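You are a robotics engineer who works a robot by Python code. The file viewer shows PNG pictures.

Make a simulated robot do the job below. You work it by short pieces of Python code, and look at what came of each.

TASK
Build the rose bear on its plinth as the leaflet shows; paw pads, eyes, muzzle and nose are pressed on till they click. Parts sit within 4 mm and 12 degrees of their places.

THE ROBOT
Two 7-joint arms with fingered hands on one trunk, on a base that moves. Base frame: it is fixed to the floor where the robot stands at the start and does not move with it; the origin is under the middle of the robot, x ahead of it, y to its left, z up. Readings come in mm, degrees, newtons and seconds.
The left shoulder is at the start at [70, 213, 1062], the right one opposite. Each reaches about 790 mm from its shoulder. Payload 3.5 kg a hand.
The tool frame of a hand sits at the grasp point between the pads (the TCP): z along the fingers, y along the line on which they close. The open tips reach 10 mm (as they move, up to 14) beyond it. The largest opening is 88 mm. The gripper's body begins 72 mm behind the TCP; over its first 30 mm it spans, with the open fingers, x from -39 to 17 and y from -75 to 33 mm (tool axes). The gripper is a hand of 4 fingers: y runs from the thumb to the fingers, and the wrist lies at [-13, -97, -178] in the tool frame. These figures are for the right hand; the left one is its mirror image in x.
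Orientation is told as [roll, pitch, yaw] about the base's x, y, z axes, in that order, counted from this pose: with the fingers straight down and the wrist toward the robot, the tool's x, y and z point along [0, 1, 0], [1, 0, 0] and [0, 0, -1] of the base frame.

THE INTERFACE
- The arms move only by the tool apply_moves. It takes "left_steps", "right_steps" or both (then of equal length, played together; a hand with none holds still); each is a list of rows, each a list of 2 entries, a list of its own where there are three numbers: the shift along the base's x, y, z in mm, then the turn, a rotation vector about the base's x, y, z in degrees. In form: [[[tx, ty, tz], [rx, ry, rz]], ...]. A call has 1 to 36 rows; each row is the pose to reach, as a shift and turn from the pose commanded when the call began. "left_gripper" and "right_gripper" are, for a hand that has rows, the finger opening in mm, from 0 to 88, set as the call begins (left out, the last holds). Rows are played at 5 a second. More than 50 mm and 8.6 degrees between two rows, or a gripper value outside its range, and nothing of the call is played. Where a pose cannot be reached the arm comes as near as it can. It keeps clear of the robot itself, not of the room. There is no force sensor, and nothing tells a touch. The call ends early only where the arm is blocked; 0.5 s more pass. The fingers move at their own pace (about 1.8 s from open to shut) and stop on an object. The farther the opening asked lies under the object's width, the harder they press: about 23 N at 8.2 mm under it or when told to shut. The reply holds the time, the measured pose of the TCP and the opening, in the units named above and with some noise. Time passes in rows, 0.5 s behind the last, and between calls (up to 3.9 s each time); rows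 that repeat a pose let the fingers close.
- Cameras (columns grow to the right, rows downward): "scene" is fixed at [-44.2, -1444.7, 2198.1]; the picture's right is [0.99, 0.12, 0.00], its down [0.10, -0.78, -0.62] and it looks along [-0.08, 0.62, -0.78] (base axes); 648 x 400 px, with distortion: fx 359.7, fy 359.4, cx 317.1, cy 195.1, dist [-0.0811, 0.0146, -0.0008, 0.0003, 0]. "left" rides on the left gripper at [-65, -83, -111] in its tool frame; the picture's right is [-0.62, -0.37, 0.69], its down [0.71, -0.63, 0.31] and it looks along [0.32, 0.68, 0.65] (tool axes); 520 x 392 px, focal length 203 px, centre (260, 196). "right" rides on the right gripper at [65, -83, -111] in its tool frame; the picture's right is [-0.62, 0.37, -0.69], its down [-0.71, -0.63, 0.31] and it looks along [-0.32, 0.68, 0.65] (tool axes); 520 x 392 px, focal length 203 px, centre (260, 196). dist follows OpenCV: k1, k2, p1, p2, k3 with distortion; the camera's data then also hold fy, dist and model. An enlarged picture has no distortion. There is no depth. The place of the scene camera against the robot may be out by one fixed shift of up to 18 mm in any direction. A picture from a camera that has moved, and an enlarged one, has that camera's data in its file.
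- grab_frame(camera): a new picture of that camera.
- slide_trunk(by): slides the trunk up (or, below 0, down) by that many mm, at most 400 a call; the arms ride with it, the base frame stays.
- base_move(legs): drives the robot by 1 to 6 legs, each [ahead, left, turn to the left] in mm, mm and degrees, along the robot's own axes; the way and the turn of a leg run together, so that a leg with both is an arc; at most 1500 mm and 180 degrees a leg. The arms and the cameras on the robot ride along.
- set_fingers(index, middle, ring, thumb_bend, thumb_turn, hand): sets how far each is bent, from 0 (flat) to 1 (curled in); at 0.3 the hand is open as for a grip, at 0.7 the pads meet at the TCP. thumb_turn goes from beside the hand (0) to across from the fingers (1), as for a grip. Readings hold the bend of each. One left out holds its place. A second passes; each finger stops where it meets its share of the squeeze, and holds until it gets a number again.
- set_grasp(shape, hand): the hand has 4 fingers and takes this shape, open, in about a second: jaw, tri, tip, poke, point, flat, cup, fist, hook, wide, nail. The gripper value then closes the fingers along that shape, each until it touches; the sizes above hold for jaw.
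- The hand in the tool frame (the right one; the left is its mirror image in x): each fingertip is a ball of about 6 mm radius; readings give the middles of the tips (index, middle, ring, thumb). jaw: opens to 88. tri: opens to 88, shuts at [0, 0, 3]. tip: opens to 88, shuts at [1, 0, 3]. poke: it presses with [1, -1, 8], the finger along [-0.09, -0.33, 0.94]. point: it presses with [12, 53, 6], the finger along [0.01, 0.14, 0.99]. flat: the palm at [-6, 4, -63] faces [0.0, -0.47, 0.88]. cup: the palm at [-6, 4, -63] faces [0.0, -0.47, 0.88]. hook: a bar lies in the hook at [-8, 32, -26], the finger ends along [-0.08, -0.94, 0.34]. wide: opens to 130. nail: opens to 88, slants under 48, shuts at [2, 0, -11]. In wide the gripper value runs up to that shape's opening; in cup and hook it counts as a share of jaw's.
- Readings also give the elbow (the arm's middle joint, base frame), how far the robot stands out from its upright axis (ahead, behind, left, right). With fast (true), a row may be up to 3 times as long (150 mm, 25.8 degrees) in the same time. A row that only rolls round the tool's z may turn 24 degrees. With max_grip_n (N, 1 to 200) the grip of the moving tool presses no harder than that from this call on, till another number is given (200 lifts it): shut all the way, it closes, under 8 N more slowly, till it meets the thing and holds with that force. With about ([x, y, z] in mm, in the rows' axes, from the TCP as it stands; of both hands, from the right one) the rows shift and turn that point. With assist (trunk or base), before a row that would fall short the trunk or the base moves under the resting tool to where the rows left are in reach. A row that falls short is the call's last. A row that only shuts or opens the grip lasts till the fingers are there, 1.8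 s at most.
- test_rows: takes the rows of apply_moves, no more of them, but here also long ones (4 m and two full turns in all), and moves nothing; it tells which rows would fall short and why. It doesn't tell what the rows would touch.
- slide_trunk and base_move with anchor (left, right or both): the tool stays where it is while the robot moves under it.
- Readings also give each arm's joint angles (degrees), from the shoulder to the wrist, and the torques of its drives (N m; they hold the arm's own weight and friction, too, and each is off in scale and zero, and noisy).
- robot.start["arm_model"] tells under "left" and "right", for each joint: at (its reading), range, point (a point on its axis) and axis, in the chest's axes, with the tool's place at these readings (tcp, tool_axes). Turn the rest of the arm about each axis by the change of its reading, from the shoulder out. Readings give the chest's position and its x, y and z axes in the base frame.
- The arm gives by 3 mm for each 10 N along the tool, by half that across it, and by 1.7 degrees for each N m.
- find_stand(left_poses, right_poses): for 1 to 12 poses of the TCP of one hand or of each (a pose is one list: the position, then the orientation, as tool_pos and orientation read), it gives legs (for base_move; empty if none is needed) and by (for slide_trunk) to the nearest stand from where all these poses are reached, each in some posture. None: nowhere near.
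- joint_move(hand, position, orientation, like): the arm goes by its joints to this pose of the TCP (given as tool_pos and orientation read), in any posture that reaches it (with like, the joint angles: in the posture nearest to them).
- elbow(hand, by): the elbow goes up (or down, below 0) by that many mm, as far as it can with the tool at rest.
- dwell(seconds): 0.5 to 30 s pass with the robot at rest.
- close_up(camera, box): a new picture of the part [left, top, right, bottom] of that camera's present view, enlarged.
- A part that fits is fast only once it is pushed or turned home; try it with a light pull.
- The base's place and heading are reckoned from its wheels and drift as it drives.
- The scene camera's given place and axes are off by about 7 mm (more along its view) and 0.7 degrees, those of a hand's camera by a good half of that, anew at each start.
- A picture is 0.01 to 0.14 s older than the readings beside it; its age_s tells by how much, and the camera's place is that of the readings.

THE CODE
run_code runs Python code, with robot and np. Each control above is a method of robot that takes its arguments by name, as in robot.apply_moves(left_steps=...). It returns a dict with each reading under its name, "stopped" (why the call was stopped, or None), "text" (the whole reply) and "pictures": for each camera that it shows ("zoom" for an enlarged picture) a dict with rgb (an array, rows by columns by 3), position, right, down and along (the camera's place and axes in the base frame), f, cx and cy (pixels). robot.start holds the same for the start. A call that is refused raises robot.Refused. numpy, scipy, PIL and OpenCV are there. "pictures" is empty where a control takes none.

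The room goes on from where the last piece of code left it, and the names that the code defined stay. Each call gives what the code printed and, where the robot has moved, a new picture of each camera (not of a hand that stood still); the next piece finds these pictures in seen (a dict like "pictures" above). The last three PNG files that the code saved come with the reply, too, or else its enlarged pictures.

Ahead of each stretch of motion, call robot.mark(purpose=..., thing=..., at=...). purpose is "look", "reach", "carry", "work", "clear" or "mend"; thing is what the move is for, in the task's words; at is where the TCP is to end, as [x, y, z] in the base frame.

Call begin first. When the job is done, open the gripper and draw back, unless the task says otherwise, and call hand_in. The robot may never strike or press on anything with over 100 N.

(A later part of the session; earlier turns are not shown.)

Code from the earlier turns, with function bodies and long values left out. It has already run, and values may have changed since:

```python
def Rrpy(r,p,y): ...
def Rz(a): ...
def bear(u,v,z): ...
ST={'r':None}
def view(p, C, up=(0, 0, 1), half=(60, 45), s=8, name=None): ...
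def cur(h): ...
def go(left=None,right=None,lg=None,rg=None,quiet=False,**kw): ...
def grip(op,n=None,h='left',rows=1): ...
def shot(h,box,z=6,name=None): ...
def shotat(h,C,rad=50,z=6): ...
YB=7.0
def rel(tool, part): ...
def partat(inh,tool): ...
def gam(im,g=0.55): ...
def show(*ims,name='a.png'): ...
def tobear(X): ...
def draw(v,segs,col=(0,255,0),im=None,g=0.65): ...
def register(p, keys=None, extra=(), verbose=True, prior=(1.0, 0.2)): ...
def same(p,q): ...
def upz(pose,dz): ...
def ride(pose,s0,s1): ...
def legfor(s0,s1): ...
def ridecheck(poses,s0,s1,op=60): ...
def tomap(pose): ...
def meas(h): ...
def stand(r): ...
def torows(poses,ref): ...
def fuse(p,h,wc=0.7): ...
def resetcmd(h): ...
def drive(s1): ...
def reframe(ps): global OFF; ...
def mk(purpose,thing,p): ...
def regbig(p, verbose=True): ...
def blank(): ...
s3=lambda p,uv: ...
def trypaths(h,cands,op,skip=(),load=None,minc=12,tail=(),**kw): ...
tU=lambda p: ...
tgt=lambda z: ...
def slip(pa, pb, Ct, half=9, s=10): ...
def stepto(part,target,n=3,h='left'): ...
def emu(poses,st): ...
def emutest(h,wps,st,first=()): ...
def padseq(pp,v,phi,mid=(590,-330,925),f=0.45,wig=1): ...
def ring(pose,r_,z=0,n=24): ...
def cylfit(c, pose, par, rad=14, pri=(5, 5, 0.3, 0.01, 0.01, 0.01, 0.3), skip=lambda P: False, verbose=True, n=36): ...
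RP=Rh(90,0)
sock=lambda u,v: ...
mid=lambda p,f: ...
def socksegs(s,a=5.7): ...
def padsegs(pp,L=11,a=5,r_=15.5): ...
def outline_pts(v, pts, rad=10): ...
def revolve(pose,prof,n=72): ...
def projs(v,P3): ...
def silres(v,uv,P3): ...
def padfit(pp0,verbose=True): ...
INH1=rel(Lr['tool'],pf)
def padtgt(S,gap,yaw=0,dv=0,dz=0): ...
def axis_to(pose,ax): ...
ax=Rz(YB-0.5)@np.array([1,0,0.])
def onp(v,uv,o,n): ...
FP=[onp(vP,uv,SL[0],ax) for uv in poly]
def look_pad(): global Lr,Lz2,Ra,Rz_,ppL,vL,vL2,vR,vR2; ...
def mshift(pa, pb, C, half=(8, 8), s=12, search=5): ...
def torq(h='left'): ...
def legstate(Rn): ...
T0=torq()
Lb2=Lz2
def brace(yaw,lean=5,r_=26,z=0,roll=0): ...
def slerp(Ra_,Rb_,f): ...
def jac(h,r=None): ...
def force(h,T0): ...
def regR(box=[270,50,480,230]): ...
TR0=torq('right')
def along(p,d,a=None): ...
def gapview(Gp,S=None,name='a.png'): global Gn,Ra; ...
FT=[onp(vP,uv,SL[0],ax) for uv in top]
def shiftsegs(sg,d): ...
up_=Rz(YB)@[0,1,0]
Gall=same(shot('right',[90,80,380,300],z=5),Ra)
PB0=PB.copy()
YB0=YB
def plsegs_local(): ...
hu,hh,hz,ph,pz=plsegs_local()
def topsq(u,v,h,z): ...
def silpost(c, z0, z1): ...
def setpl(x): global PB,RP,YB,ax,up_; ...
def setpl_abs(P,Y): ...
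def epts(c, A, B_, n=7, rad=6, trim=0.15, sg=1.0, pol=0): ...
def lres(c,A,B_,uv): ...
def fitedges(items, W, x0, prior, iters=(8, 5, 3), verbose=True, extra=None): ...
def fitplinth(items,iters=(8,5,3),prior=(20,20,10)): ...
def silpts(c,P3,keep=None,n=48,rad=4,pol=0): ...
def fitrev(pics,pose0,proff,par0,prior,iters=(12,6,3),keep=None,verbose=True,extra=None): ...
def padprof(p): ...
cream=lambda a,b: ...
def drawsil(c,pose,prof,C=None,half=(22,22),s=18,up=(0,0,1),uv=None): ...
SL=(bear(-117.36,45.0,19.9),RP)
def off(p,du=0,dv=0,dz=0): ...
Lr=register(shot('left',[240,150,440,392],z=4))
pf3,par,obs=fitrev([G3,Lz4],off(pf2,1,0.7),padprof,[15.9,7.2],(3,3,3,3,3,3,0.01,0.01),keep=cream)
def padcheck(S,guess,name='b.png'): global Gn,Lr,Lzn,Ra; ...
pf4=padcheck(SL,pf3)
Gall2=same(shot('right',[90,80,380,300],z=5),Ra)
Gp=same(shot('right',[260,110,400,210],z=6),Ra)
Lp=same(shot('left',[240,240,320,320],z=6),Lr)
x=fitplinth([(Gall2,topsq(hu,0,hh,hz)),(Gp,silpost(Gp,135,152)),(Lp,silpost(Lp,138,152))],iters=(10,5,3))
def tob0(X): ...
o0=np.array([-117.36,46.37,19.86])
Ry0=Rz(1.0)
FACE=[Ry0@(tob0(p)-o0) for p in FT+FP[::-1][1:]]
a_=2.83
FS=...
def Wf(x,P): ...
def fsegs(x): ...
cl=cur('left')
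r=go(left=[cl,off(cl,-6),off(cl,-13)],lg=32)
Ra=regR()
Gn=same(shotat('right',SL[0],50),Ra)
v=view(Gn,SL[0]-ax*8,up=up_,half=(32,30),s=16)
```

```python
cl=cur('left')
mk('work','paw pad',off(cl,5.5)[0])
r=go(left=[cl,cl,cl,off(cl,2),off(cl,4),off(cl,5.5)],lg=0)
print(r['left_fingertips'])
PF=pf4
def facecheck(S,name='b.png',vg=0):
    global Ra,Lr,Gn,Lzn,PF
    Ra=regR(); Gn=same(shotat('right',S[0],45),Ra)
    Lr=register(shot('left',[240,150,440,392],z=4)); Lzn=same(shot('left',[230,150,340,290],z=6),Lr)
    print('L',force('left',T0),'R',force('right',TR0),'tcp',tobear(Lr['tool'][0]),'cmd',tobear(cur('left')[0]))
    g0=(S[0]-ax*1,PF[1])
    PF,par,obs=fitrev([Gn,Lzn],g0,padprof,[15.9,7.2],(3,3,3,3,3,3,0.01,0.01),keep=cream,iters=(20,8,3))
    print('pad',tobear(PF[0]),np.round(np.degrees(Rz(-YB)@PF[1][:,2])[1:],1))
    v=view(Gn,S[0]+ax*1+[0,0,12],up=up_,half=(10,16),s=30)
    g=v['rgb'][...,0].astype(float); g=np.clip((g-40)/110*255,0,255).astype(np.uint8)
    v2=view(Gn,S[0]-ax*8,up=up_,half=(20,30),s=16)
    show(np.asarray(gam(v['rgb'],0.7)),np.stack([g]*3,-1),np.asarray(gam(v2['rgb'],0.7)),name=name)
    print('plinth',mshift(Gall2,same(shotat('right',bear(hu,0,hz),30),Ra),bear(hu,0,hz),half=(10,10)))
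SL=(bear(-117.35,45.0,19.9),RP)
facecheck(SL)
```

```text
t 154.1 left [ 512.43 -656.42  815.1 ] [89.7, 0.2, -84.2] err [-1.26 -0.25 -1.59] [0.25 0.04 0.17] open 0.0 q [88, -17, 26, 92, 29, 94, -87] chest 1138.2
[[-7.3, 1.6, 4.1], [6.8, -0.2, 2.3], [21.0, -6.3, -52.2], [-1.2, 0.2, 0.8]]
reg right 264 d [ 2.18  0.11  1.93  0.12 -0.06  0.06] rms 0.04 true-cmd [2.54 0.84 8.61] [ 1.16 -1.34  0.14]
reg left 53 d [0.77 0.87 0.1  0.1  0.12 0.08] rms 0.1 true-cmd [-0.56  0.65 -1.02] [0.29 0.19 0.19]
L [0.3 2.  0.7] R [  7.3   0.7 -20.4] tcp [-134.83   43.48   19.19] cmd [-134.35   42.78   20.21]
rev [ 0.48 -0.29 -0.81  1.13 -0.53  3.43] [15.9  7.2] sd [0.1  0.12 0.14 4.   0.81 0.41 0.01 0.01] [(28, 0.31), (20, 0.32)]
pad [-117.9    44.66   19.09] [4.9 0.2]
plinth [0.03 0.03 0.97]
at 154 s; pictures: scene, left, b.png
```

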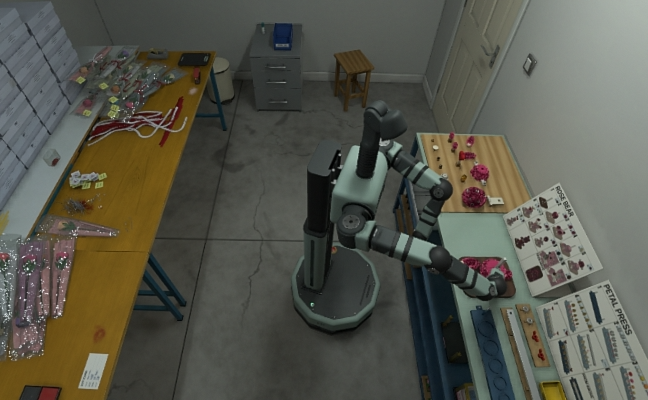

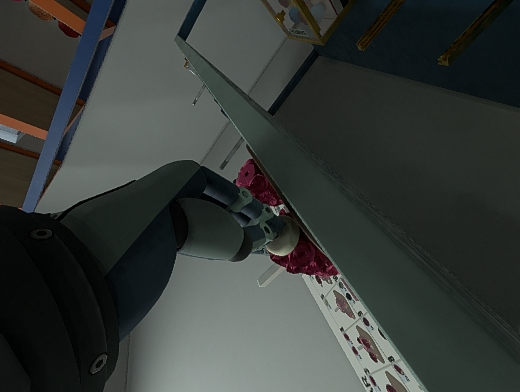

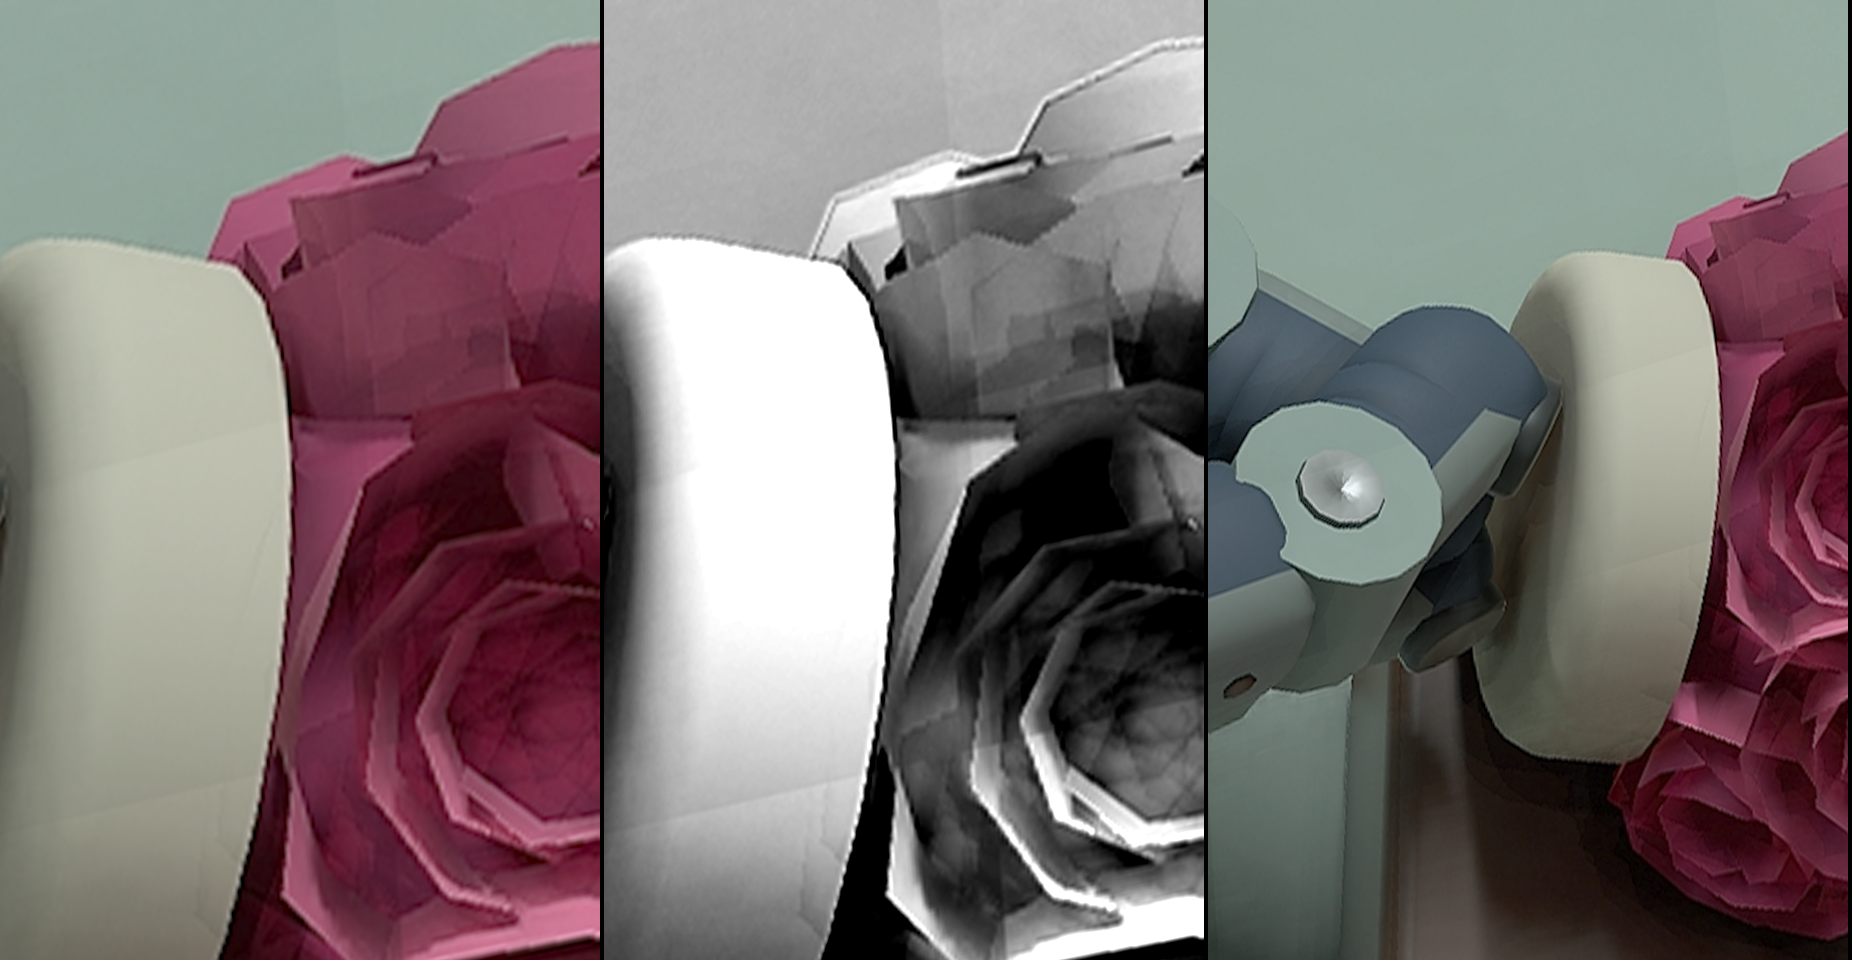

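```python
cl=cur('left'); Gbefore=Gn; PFb=PF
mk('work','paw pad',off(cl,4,0.7)[0])
r=go(left=[off(cl,2,0.5),off(cl,4,0.7)])
facecheck(SL)
```

```text
t 154.9 left [ 514.74 -657.3   815.8 ] [89.5, 0.0, -84.4] err [-2.85 -2.27 -0.89] [ 0.03  0.22 -0.03] open 0.0 q [88, -17, 25, 92, 29, 93, -87] chest 1137.5
reg right 269 d [ 1.71  0.51  2.44  0.13 -0.08  0.06] rms 0.04 true-cmd [2.02 0.38 8.63] [ 1.1  -1.36  0.05]
reg left 50 d [-0.96 -0.11 -0.33  0.18  0.05  0.06] rms 0.09 true-cmd [-3.27 -1.07 -1.27] [0.24 0.34 0.05]
L [ 8.   0.9 -0.5] R [  6.5   1.  -20.2] tcp [-133.72   42.77   18.94] cmd [-130.35   43.48   20.21]
rev [ 1.35 -0.33 -0.47  0.86  1.13 -1.28] [15.9  7.2] sd [0.07 0.1  0.11 3.65 0.83 0.33 0.01 0.01] [(31, 0.28), (22, 0.42)]
pad [-117.05   44.52   19.43] [ 3.6 -0.8]
plinth [0.16 0.16 0.98]
at 155 s; pictures: scene, b.png
```

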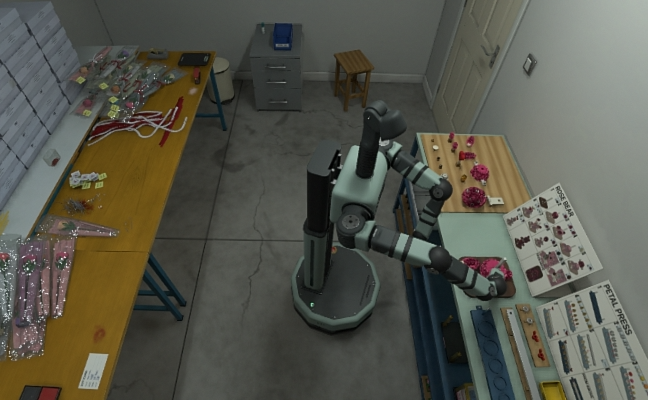

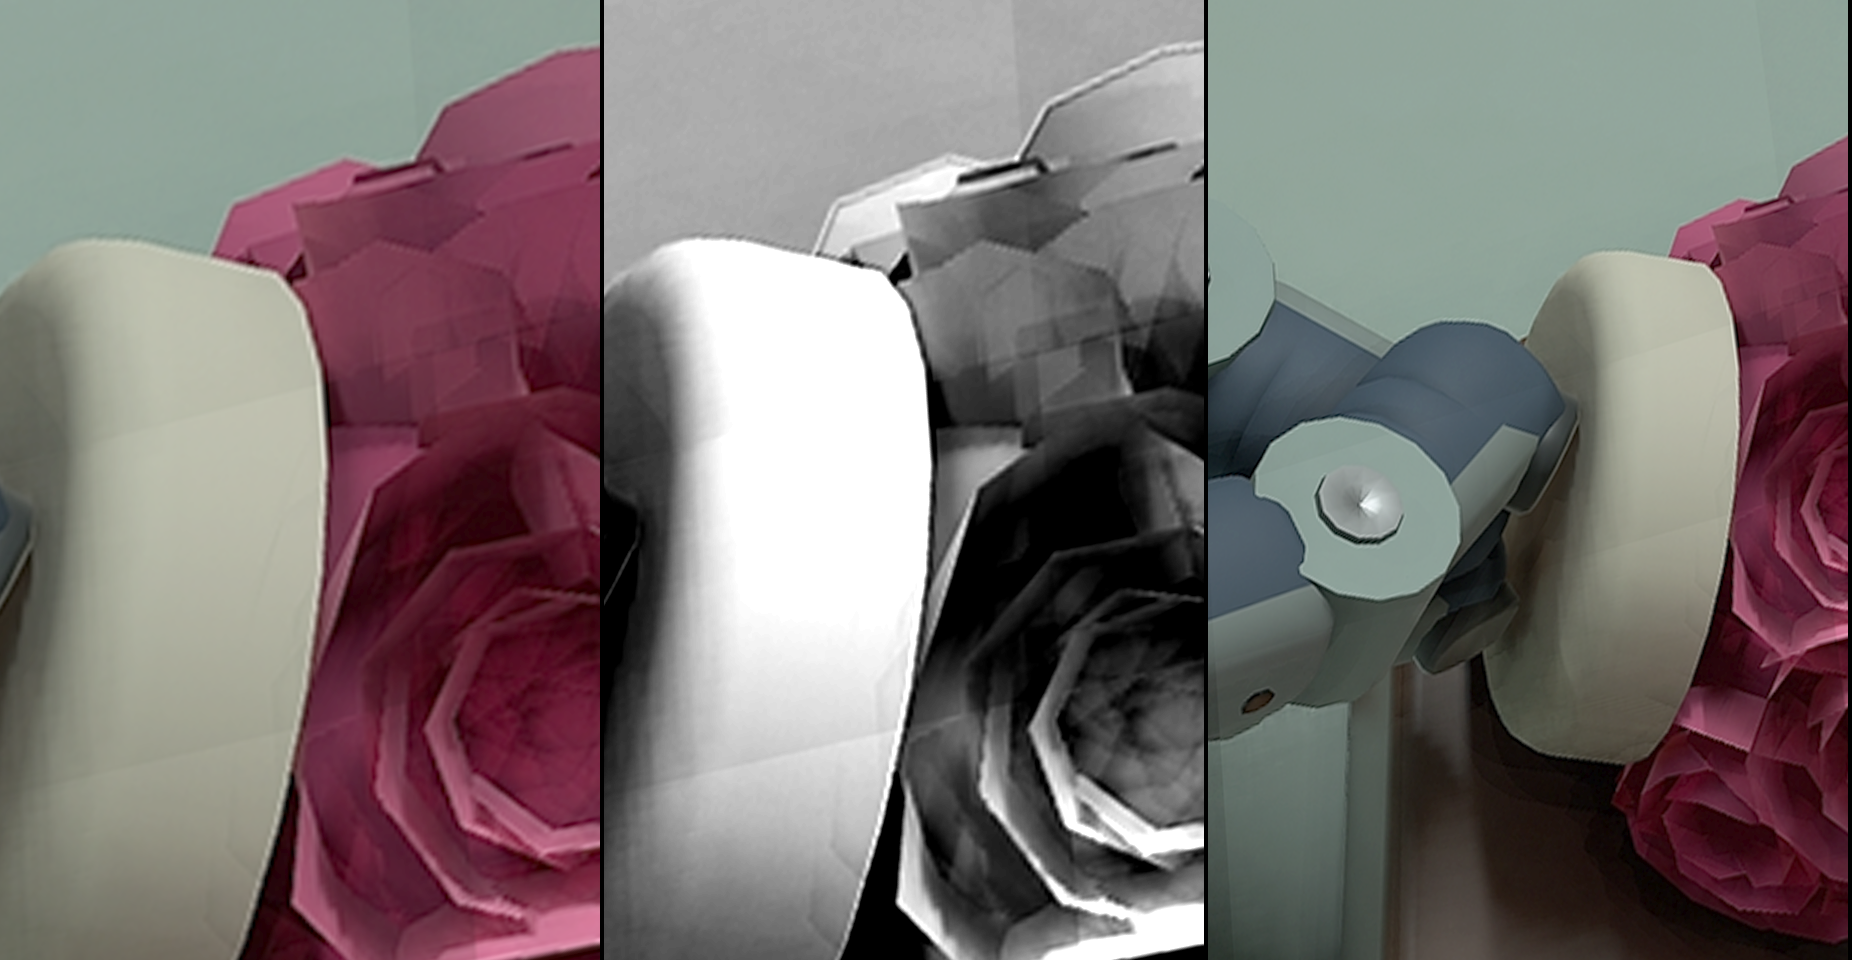

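```python
cl=cur('left'); Ghome=Gn; PFhome=PF
def at_(u,v,z,R): return (bear(u,v,z),R)
Rl=cl[1]
mk('work','paw pad (light pull)',bear(-125.8,43.6,20.4))
r=go(left=[at_(-136,43.6,20.4,Rl)]*4+[at_(-131,43.6,20.4,Rl),at_(-125.8,43.6,20.4,Rl)],lg=35)
grip(0,10,rows=2)
cl=cur('left')
r=go(left=[off(cl,-2),off(cl,-3.8)])
facecheck(SL)
```

```text
t 156.6 left [ 522.73 -655.54  816.1 ] [89.6, 0.2, -84.1] err [ 0.63 -1.12 -0.78] [0.24 0.14 0.27] open 34.1 q [89, -18, 24, 91, 29, 92, -86] chest 1136.4
t 158.1 open 25.4 tips [[-8.2, 16.5, 3.0], [7.9, 19.1, 2.9], [20.5, -6.3, -51.8], [0.5, -19.7, 1.4]]
t 159.0 left [ 518.12 -654.17  817.2 ] [89.6, 0.2, -84.1] err [-0.2   0.65  0.32] [0.24 0.14 0.27] open 25.1 q [89, -17, 25, 92, 29, 93, -86] chest 1136.4
reg right 270 d [ 2.33  0.38  2.54  0.12 -0.08  0.09] rms 0.04 true-cmd [3.   0.71 8.67] [ 1.17 -1.37  0.07]
reg left 52 d [0.78 0.44 0.26 0.   0.05 0.02] rms 0.11 true-cmd [ 1.    1.14 -0.07] [0.29 0.21 0.21]
L [-1.5  3.1  1.6] R [  6.7   0.7 -20.6] tcp [-128.48   44.62   20.33] cmd [-129.6   43.6   20.4]
rev [-1.58 -1.    0.9  -0.18 -0.54 -2.75] [15.9  7.2] sd [0.35 0.22 0.21 2.91 1.68 0.91 0.01 0.01] [(5, 2.15), (21, 0.51)]
pad [-120.03   44.18   20.8 ] [ 0.9 -0.3]
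plinth [0.04 0.06 0.98]
at 159 s; pictures: scene, left, b.png
```

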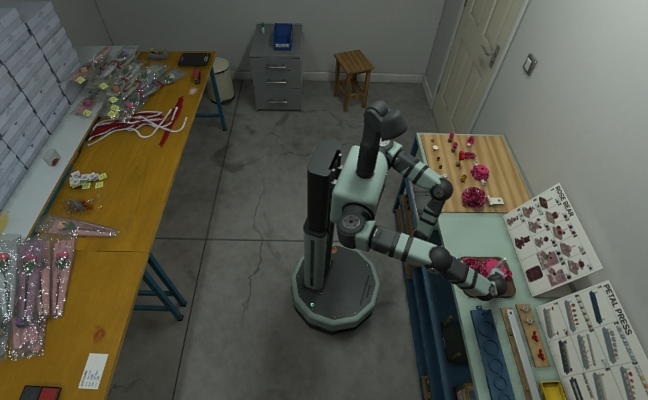

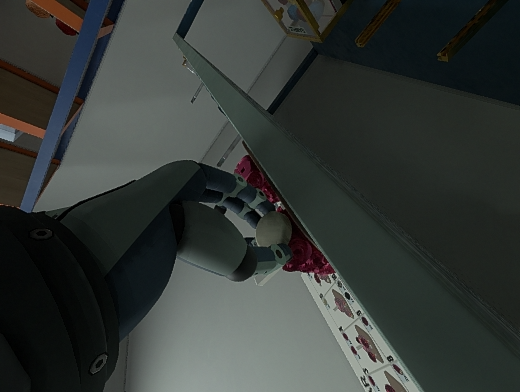

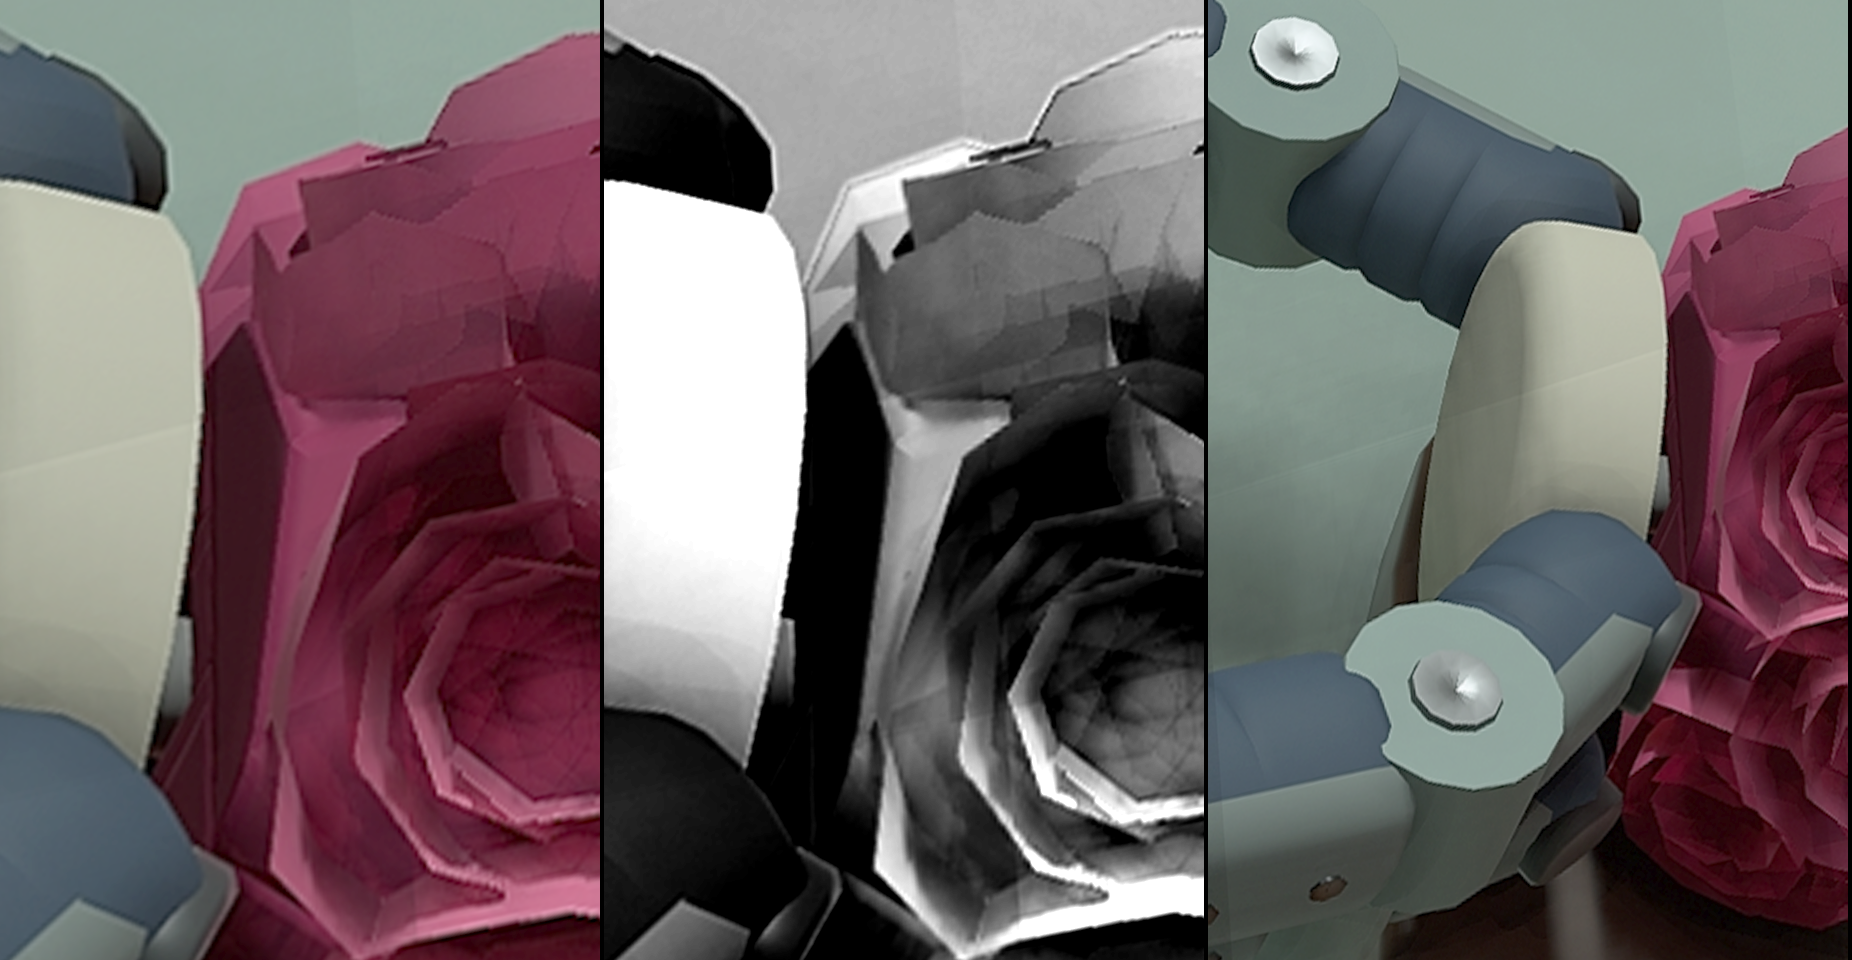

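```python
Lr0=Lr
pfx,par,obs=fitrev([Gn,Lzn],(bear(-121.3,45.2,20.3),PF[1]),padprof,[15.9,7.2],(3,3,3,3,3,3,0.01,0.01),keep=cream,iters=(12,6,3))
print(tobear(pfx[0])); INH1=rel(Lr['tool'],pfx); print(INH1[0])
cl=cur('left'); c=cur('right')
mk('mend','paw pad',off(cl,-8)[0])
r=go(left=[off(cl,-6),off(cl,-13),off(cl,-17),off(cl,-13),off(cl,-8)],right=[upz(c,-1),upz(c,-2),upz(c,-3),upz(c,-3.5),upz(c,-3.5)])
def hovercheck(S,name='a.png'):
    global Ra,Lr,Gn,Lzn,PF
    Ra=regR(); Gn=same(shotat('right',S[0]-ax*8,45),Ra)
    Lr=register(shot('left',[240,150,440,392],z=4)); Lzn=same(shot('left',[230,150,340,290],z=6),Lr)
    g0=partat(INH1,Lr['tool'])
    PF,par,obs=fitrev([Gn,Lzn],g0,padprof,[15.9,7.2],(3,3,3,3,3,3,0.01,0.01),keep=cream,iters=(14,6,3))
    print('R',force('right',TR0),'hand says',tobear(g0[0]),'pad',tobear(PF[0]),np.round(np.degrees(Rz(-YB)@PF[1][:,2])[1:],1),'tip',tobear(PF[0]+8.7*PF[1][:,2]))
hovercheck(SL)
xf=fitedges([(Gn,FS[-4:]+[FS[-5]])],Wf,[-117.35,45.3,19.9,1.5],(2,2,0.15,2),iters=(6,4,3))
v=view(Gn,SL[0]-ax*5,up=up_,half=(18,20),s=24); v2=view(Lzn,SL[0]-ax*5,half=(25,20),s=20)
sg=fsegs(xf)+ring(PF,2.5,8.7,12)+ring(PF,15.9,0,36)
show(draw(v,sg),draw(v2,sg),name='a.png')
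```

```text
rev [-0.29  0.24 -0.3   0.08  1.02  1.31] [15.9  7.2] sd [0.05 0.09 0.08 2.74 0.51 0.41 0.01 0.01] [(30, 0.42), (23, 0.52)]
[-121.56   45.47   20.  ]
[-0.28 -0.84  6.92]
t 160.4 left [ 509.93 -655.74  817.1 ] [89.8, 0.1, -84.2] err [-0.44 -0.03  0.22] [ 0.16 -0.07  0.17] open 25.2 q [88, -17, 26, 93, 30, 94, -87] chest 1136.8
t 160.4 right [ 607.05 -747.08  861.3 ] [-0.8, -6.1, 57.6] err [ 1.97  0.86 10.58] [ 1.36 -1.79  0.17] open 87.6 q [100, 6, 9, 46, -40, -34, -48] chest 1136.8
reg right 265 d [ 1.8   0.18  2.98  0.15 -0.07  0.01] rms 0.05 true-cmd [ 3.25  1.24 11.82] [ 1.47 -1.75  0.15]
reg left 57 d [ 0.71  0.92 -0.56  0.1   0.14  0.03] rms 0.09 true-cmd [ 0.56  1.2  -0.72] [0.28 0.15 0.2 ]
rev [ 0.01 -0.    0.09  0.71 -0.28  0.1 ] [15.9  7.2] sd [0.05 0.09 0.07 3.26 0.56 0.36 0.01 0.01] [(30, 0.28), (29, 0.47)]
R [  8.9   0.7 -26.2] hand says [-129.99   45.57   19.36] pad [-129.99   45.57   19.45] [ 2.3 -0.8] tip [-121.29   45.92   19.33]
fit [-117.58   46.17   19.9     0.29] sd [0.08 0.3  0.15 0.74] res [ 2.8 -0.3  0.5 -0.1  0.2]
at 160 s; pictures: scene, left, a.png
```

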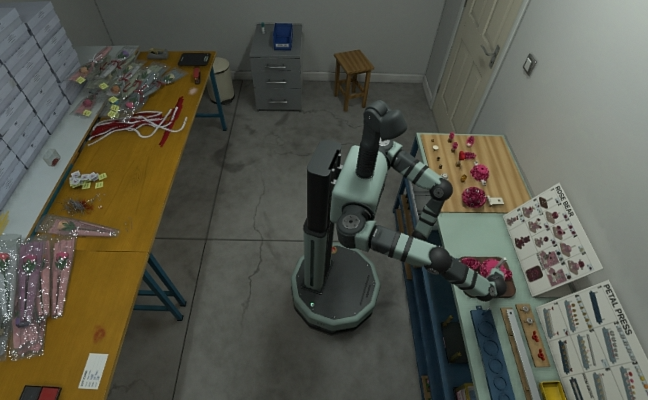

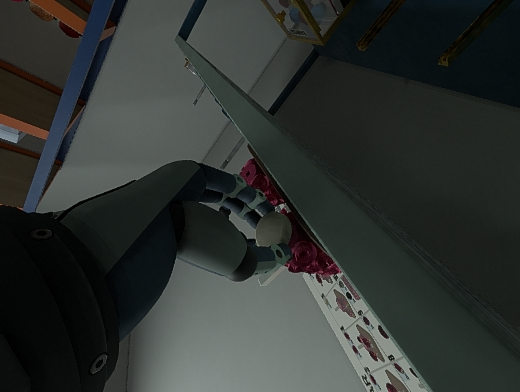

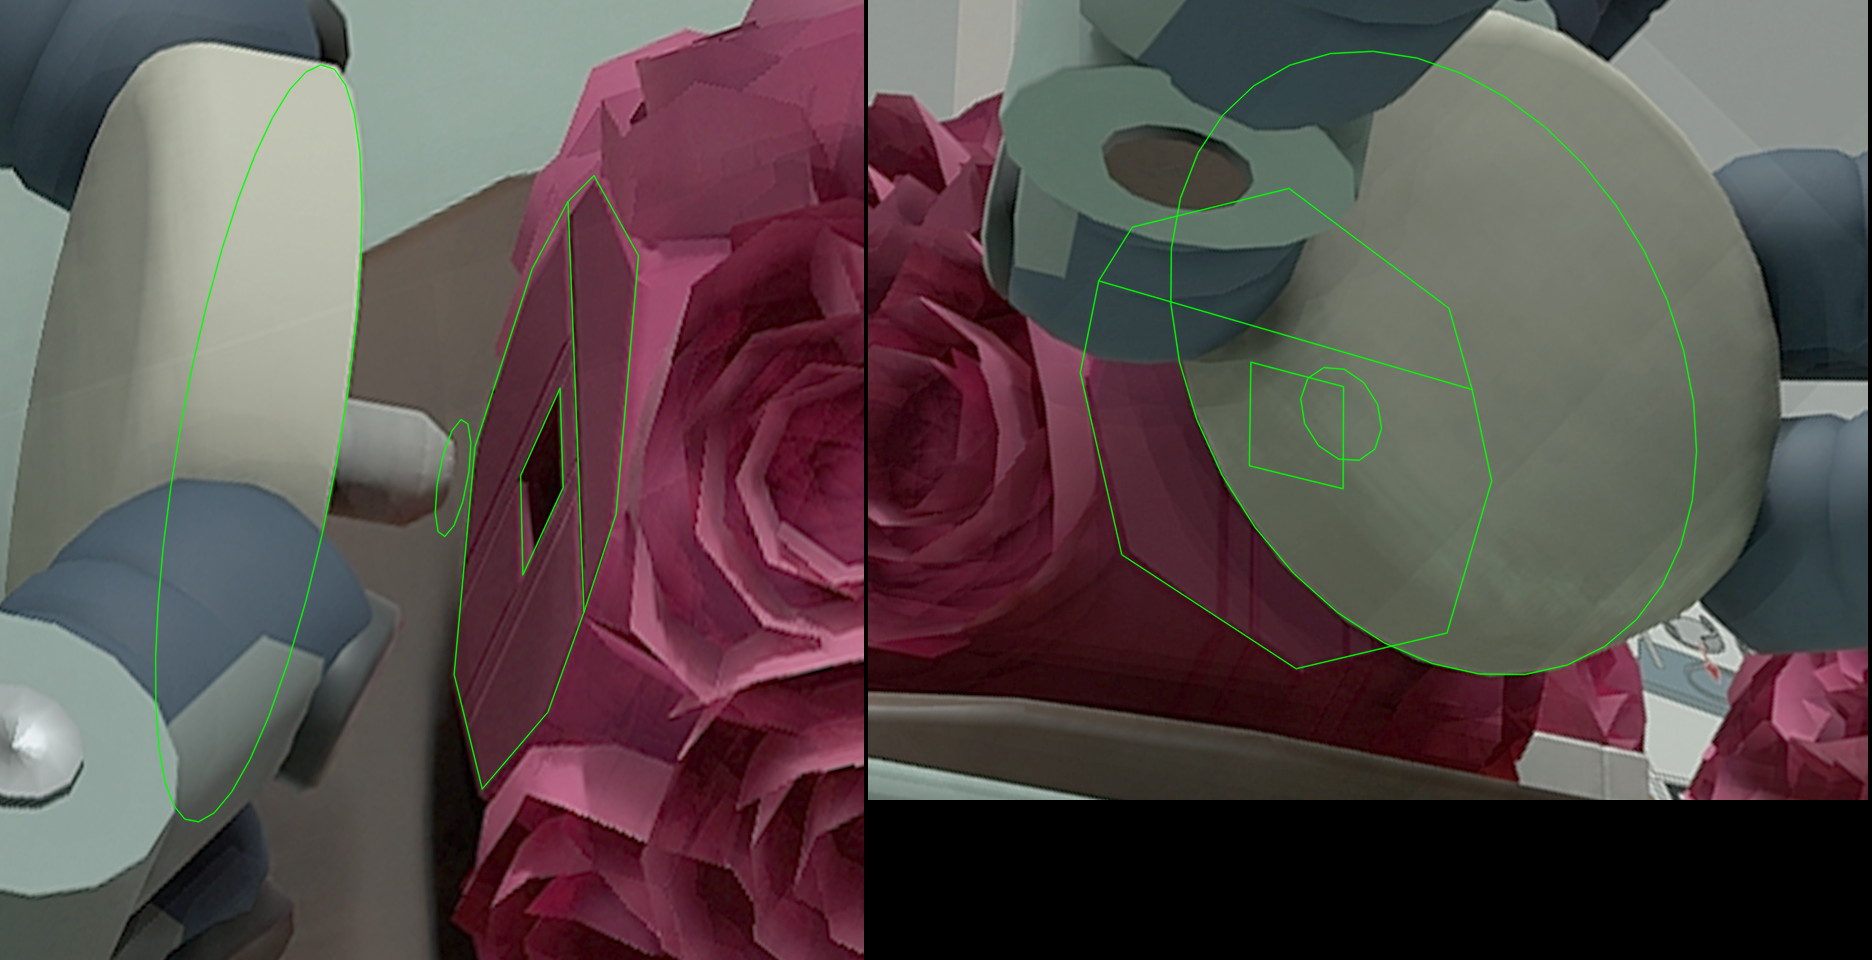

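```python
cl=cur('left'); c=cur('right')
mk('mend','paw pad',off(cl,11,0.2,0.5)[0])
r=go(left=[off(cl,3,0.2,0.5),off(cl,7,0.2,0.5),off(cl,11,0.2,0.5)])
cl=cur('left')
r=go(left=[cl,off(cl,-6),off(cl,-12)],lg=32)
cl=cur('left'); u0=tobear(cl[0])[0]; print(u0)
mk('work','paw pad',off(cl,-124.5-u0)[0])
L_=[cl,cl,cl]+[off(cl,u-u0,0.6) for u in (-134,-130.5,-127.5,-124.5)]
R_=[c]*4+[off(c,-0.8),off(c,-1.6),off(c,-2.5)]
r=go(left=L_,right=R_,lg=0,max_grip_n=20)
SL=(bear(-117.4,45.8,19.9),RP)
facecheck(SL)
```

```text
t 161.5 left [ 521.11 -653.65  816.  ] [89.8, 0.1, -84.2] err [-0.17  0.65 -1.38] [ 0.16 -0.07  0.17] open 25.2 q [89, -17, 24, 91, 29, 92, -86] chest 1136.8
t 163.5 left [ 509.82 -654.74  815.8 ] [89.6, 0.2, -84.2] err [ 0.47  0.88 -1.58] [0.24 0.14 0.17] open 30.5 q [88, -17, 26, 93, 30, 94, -87] chest 1137.5
-138.59999999999994
t 166.5 left [ 517.12 -654.78  815.9 ] [89.5, 0.1, -84.6] err [-6.18 -1.31 -1.48] [ 0.13  0.23 -0.23] open 0.1 q [89, -18, 24, 92, 29, 93, -86] chest 1137.6
t 166.5 right [ 604.57 -749.2   860.1 ] [-1.0, -5.9, 57.2] err [ 1.97 -0.99  9.38] [ 1.07 -1.86 -0.25] open 88.0 q [100, 6, 8, 47, -39, -33, -48] chest 1137.6
reg right 262 d [ 1.56  0.94  3.3   0.21 -0.06  0.03] rms 0.04 true-cmd [ 3.17  0.54 10.25] [ 1.28 -1.76 -0.25]
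reg left 50 d [-1.19 -0.12 -0.86  0.1   0.09  0.04] rms 0.11 true-cmd [-5.96 -0.77 -2.1 ] [ 0.18  0.36 -0.2 ]
L [12.8 -0.2 -0.8] R [  4.    1.9 -21.8] tcp [-130.51   44.29   18.8 ] cmd [-124.5   44.4   20.9]
rev [ 5.03 -1.05 -0.16  0.39 -0.37  3.63] [15.9  7.2] sd [0.11 0.14 0.16 2.9  0.8  0.78 0.01 0.01] [(20, 0.77), (21, 0.39)]
pad [-113.51   44.2    19.74] [ 5.9 -0.4]
plinth [1.22 2.11 0.88]
at 167 s; pictures: scene, left, b.png
```

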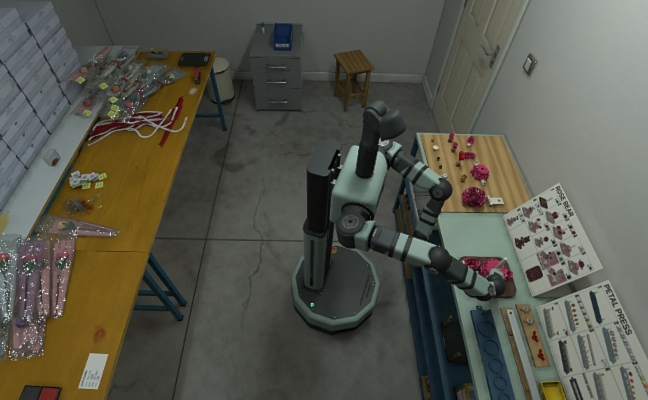

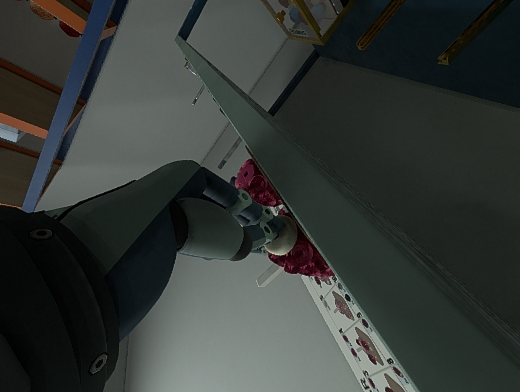

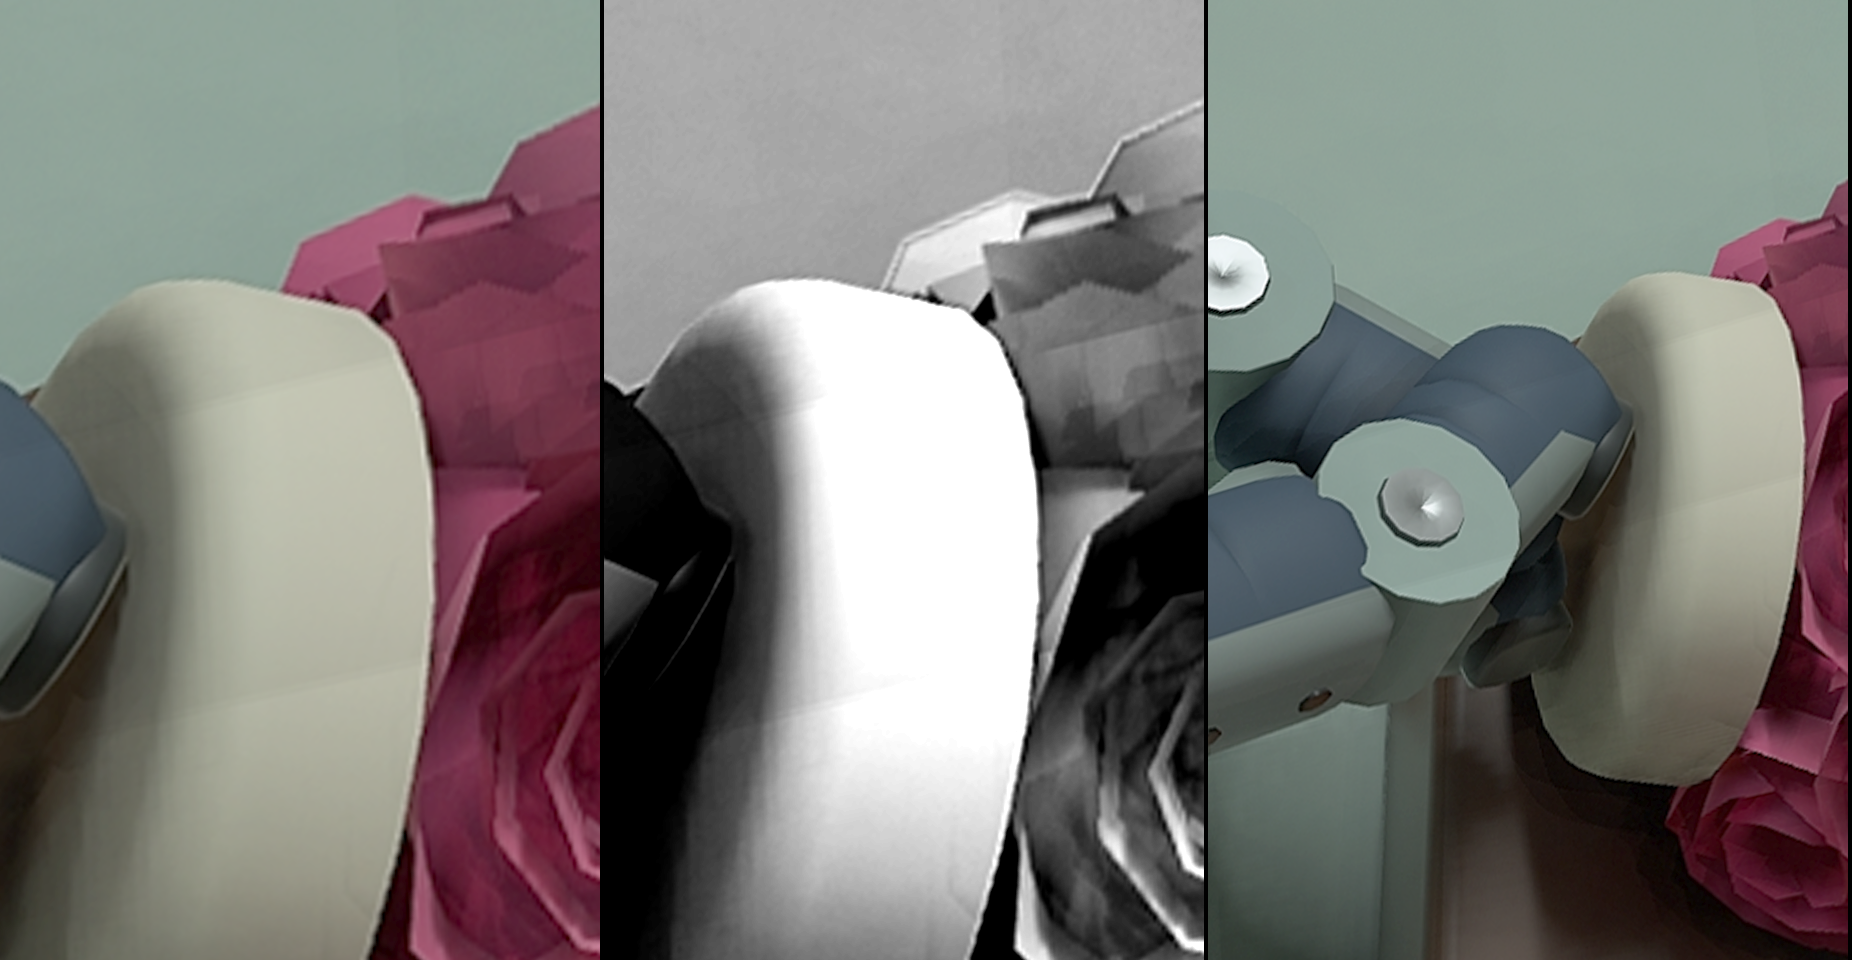

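```python
cl=cur('left'); c=cur('right')
mk('work','paw pad (light pull)',off(cl,-11)[0])
r=go(left=[off(cl,-4),off(cl,-8),off(cl,-11)])
r=go(left=[cur('left')]*2,lg=33)
SL=(bear(-114.5,45.2,19.9),RP)
facecheck(SL)
```

```text
t 167.6 left [ 512.72 -654.82  815.9 ] [89.8, 0.1, -84.6] err [ 0.35 -0.14 -1.48] [ 0.16 -0.07 -0.23] open 0.1 q [88, -17, 26, 93, 30, 94, -87] chest 1136.3
t 169.3 left [ 512.32 -654.92  816.  ] [89.8, 0.1, -84.6] err [-0.05 -0.24 -1.38] [ 0.16 -0.07 -0.23] open 31.2 q [88, -17, 26, 93, 30, 94, -87] chest 1137.6
reg right 262 d [ 2.03  0.63  3.22  0.18 -0.07  0.17] rms 0.04 true-cmd [ 4.06  2.34 11.64] [ 1.48 -1.91  0.06]
reg left 54 d [ 0.5   0.59 -0.46  0.12  0.08  0.15] rms 0.1 true-cmd [ 0.77  1.44 -1.31] [ 0.26  0.04 -0.02]
L [-1.2  1.4  0.1] R [  7.2   0.  -27.4] tcp [-134.58   45.75   19.59] cmd [-135.5   44.4   20.9]
rev [ 1.01  0.   -0.44  0.05  0.55 -1.61] [15.9  7.2] sd [0.04 0.09 0.09 2.78 0.66 0.3  0.01 0.01] [(33, 0.3), (22, 0.49)]
pad [-114.5    45.09   19.46] [ 4.3 -0.9]
plinth [0.95 1.8  0.91]
at 169 s; pictures: scene, left, b.png
```

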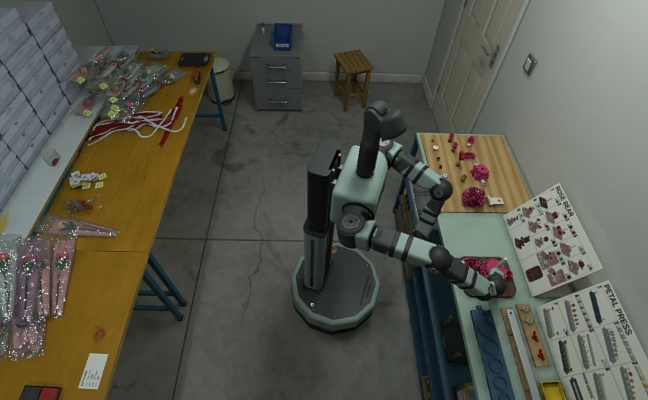

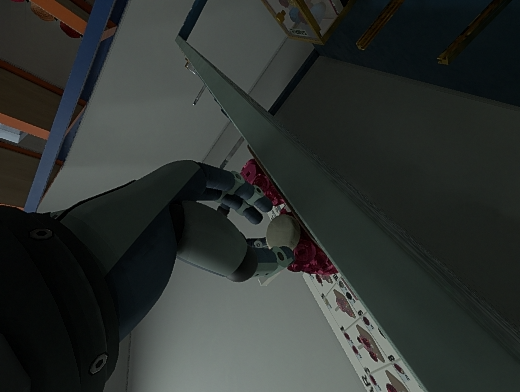

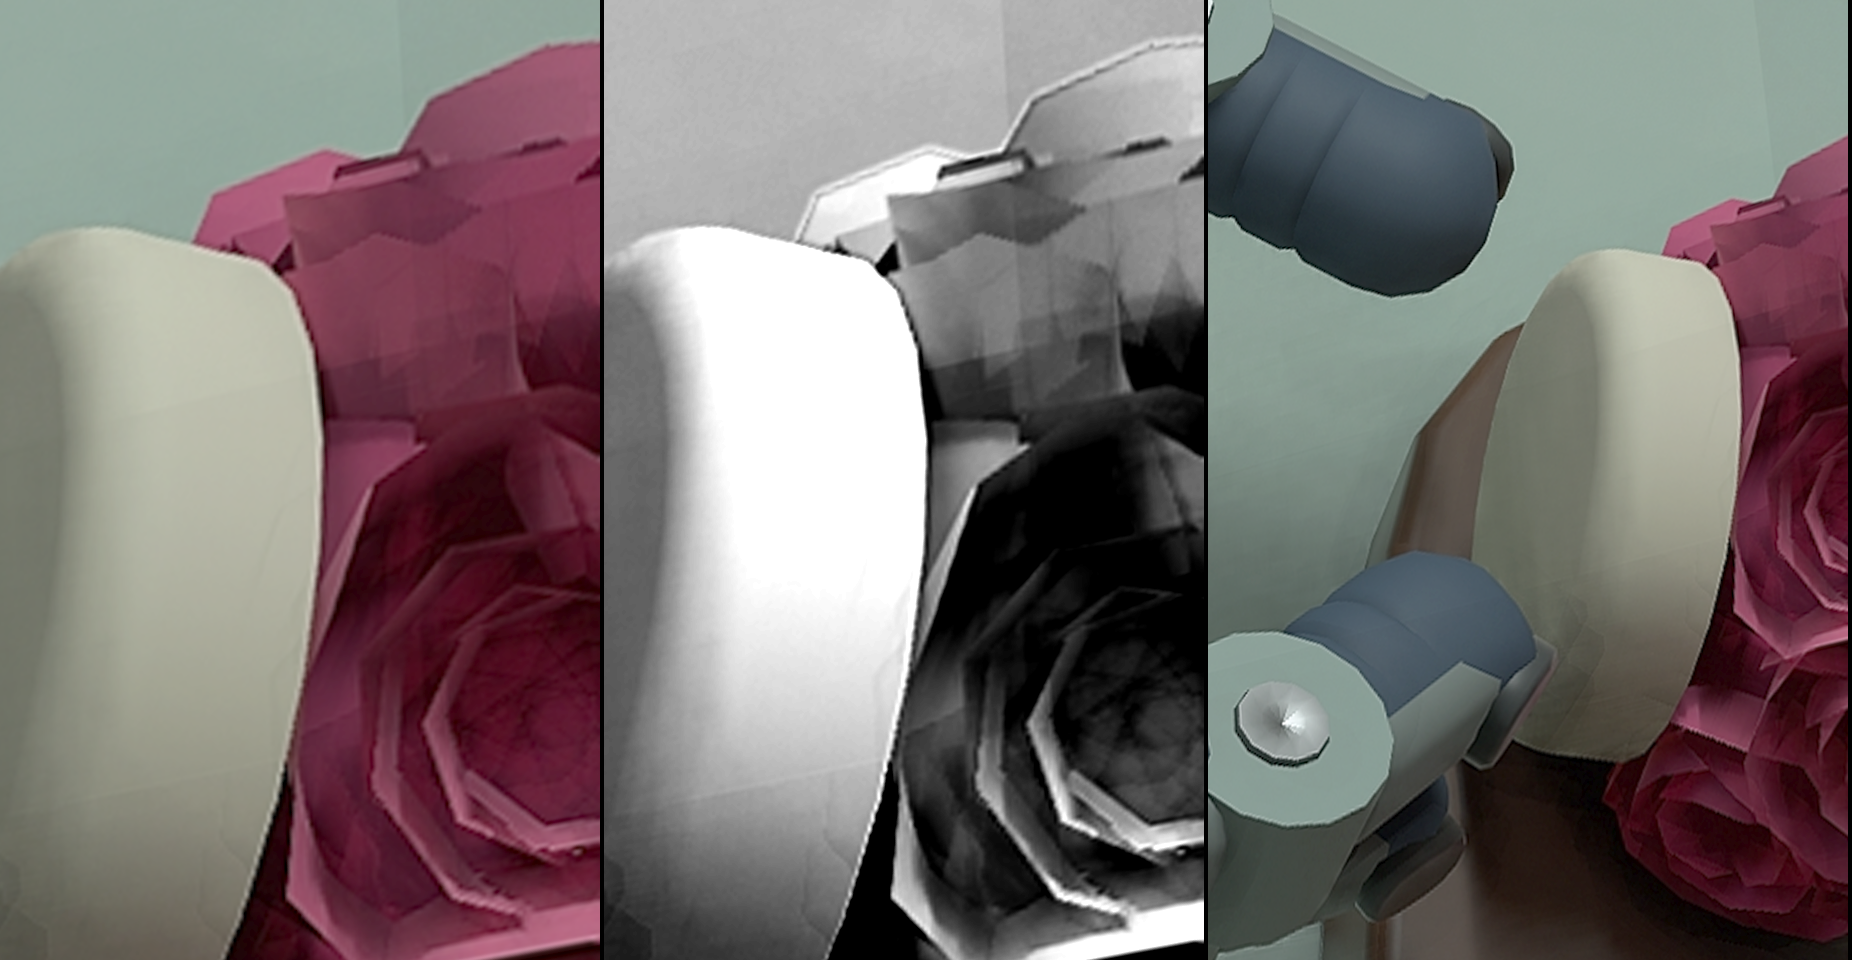

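```python
cl=cur('left'); Ghome=Gn; PFhome=PF
mk('work','paw pad (light pull)',off(cl,12,-0.9)[0])
r=go(left=[off(cl,2,-0.9),off(cl,7,-0.9),off(cl,12,-0.9)],lg=36.5)
grip(0,1.5,rows=3)
facecheck(SL,'a.png')
```

```text
t 170.3 left [ 524.42 -654.13  816.8 ] [89.8, 0.1, -84.6] err [ 0.02  0.14 -0.58] [ 0.16 -0.07 -0.23] open 34.8 q [89, -18, 24, 91, 29, 92, -85] chest 1137.6
t 171.5 open 26.7 tips [[-8.5, 19.9, 2.8], [7.6, 19.2, 3.4], [20.4, -6.0, -48.7], [0.0, -21.2, 3.4]]
reg right 271 d [ 2.    0.59  3.17  0.14 -0.04  0.13] rms 0.04 true-cmd [ 3.79  2.13 11.5 ] [ 1.48 -1.89  0.09]
reg left 30 d [0.84 0.45 0.15 0.03 0.09 0.19] rms 0.09 true-cmd [ 0.43  0.87 -0.71] [0.23 0.05 0.03]
L [-0.4  1.7  0.3] R [  7.6   0.3 -27. ] tcp [-122.97   44.32   20.19] cmd [-123.5   43.5   20.9]
rev [ 1.09 -0.56 -0.26 -0.15  0.06  0.08] [15.9  7.2] sd [0.05 0.13 0.13 2.86 0.66 0.41 0.01 0.01] [(32, 0.45), (18, 0.7)]
pad [-114.47   44.52   19.64] [ 4.4 -1. ]
plinth [0.98 1.82 0.91]
at 172 s; pictures: scene, left, a.png
```

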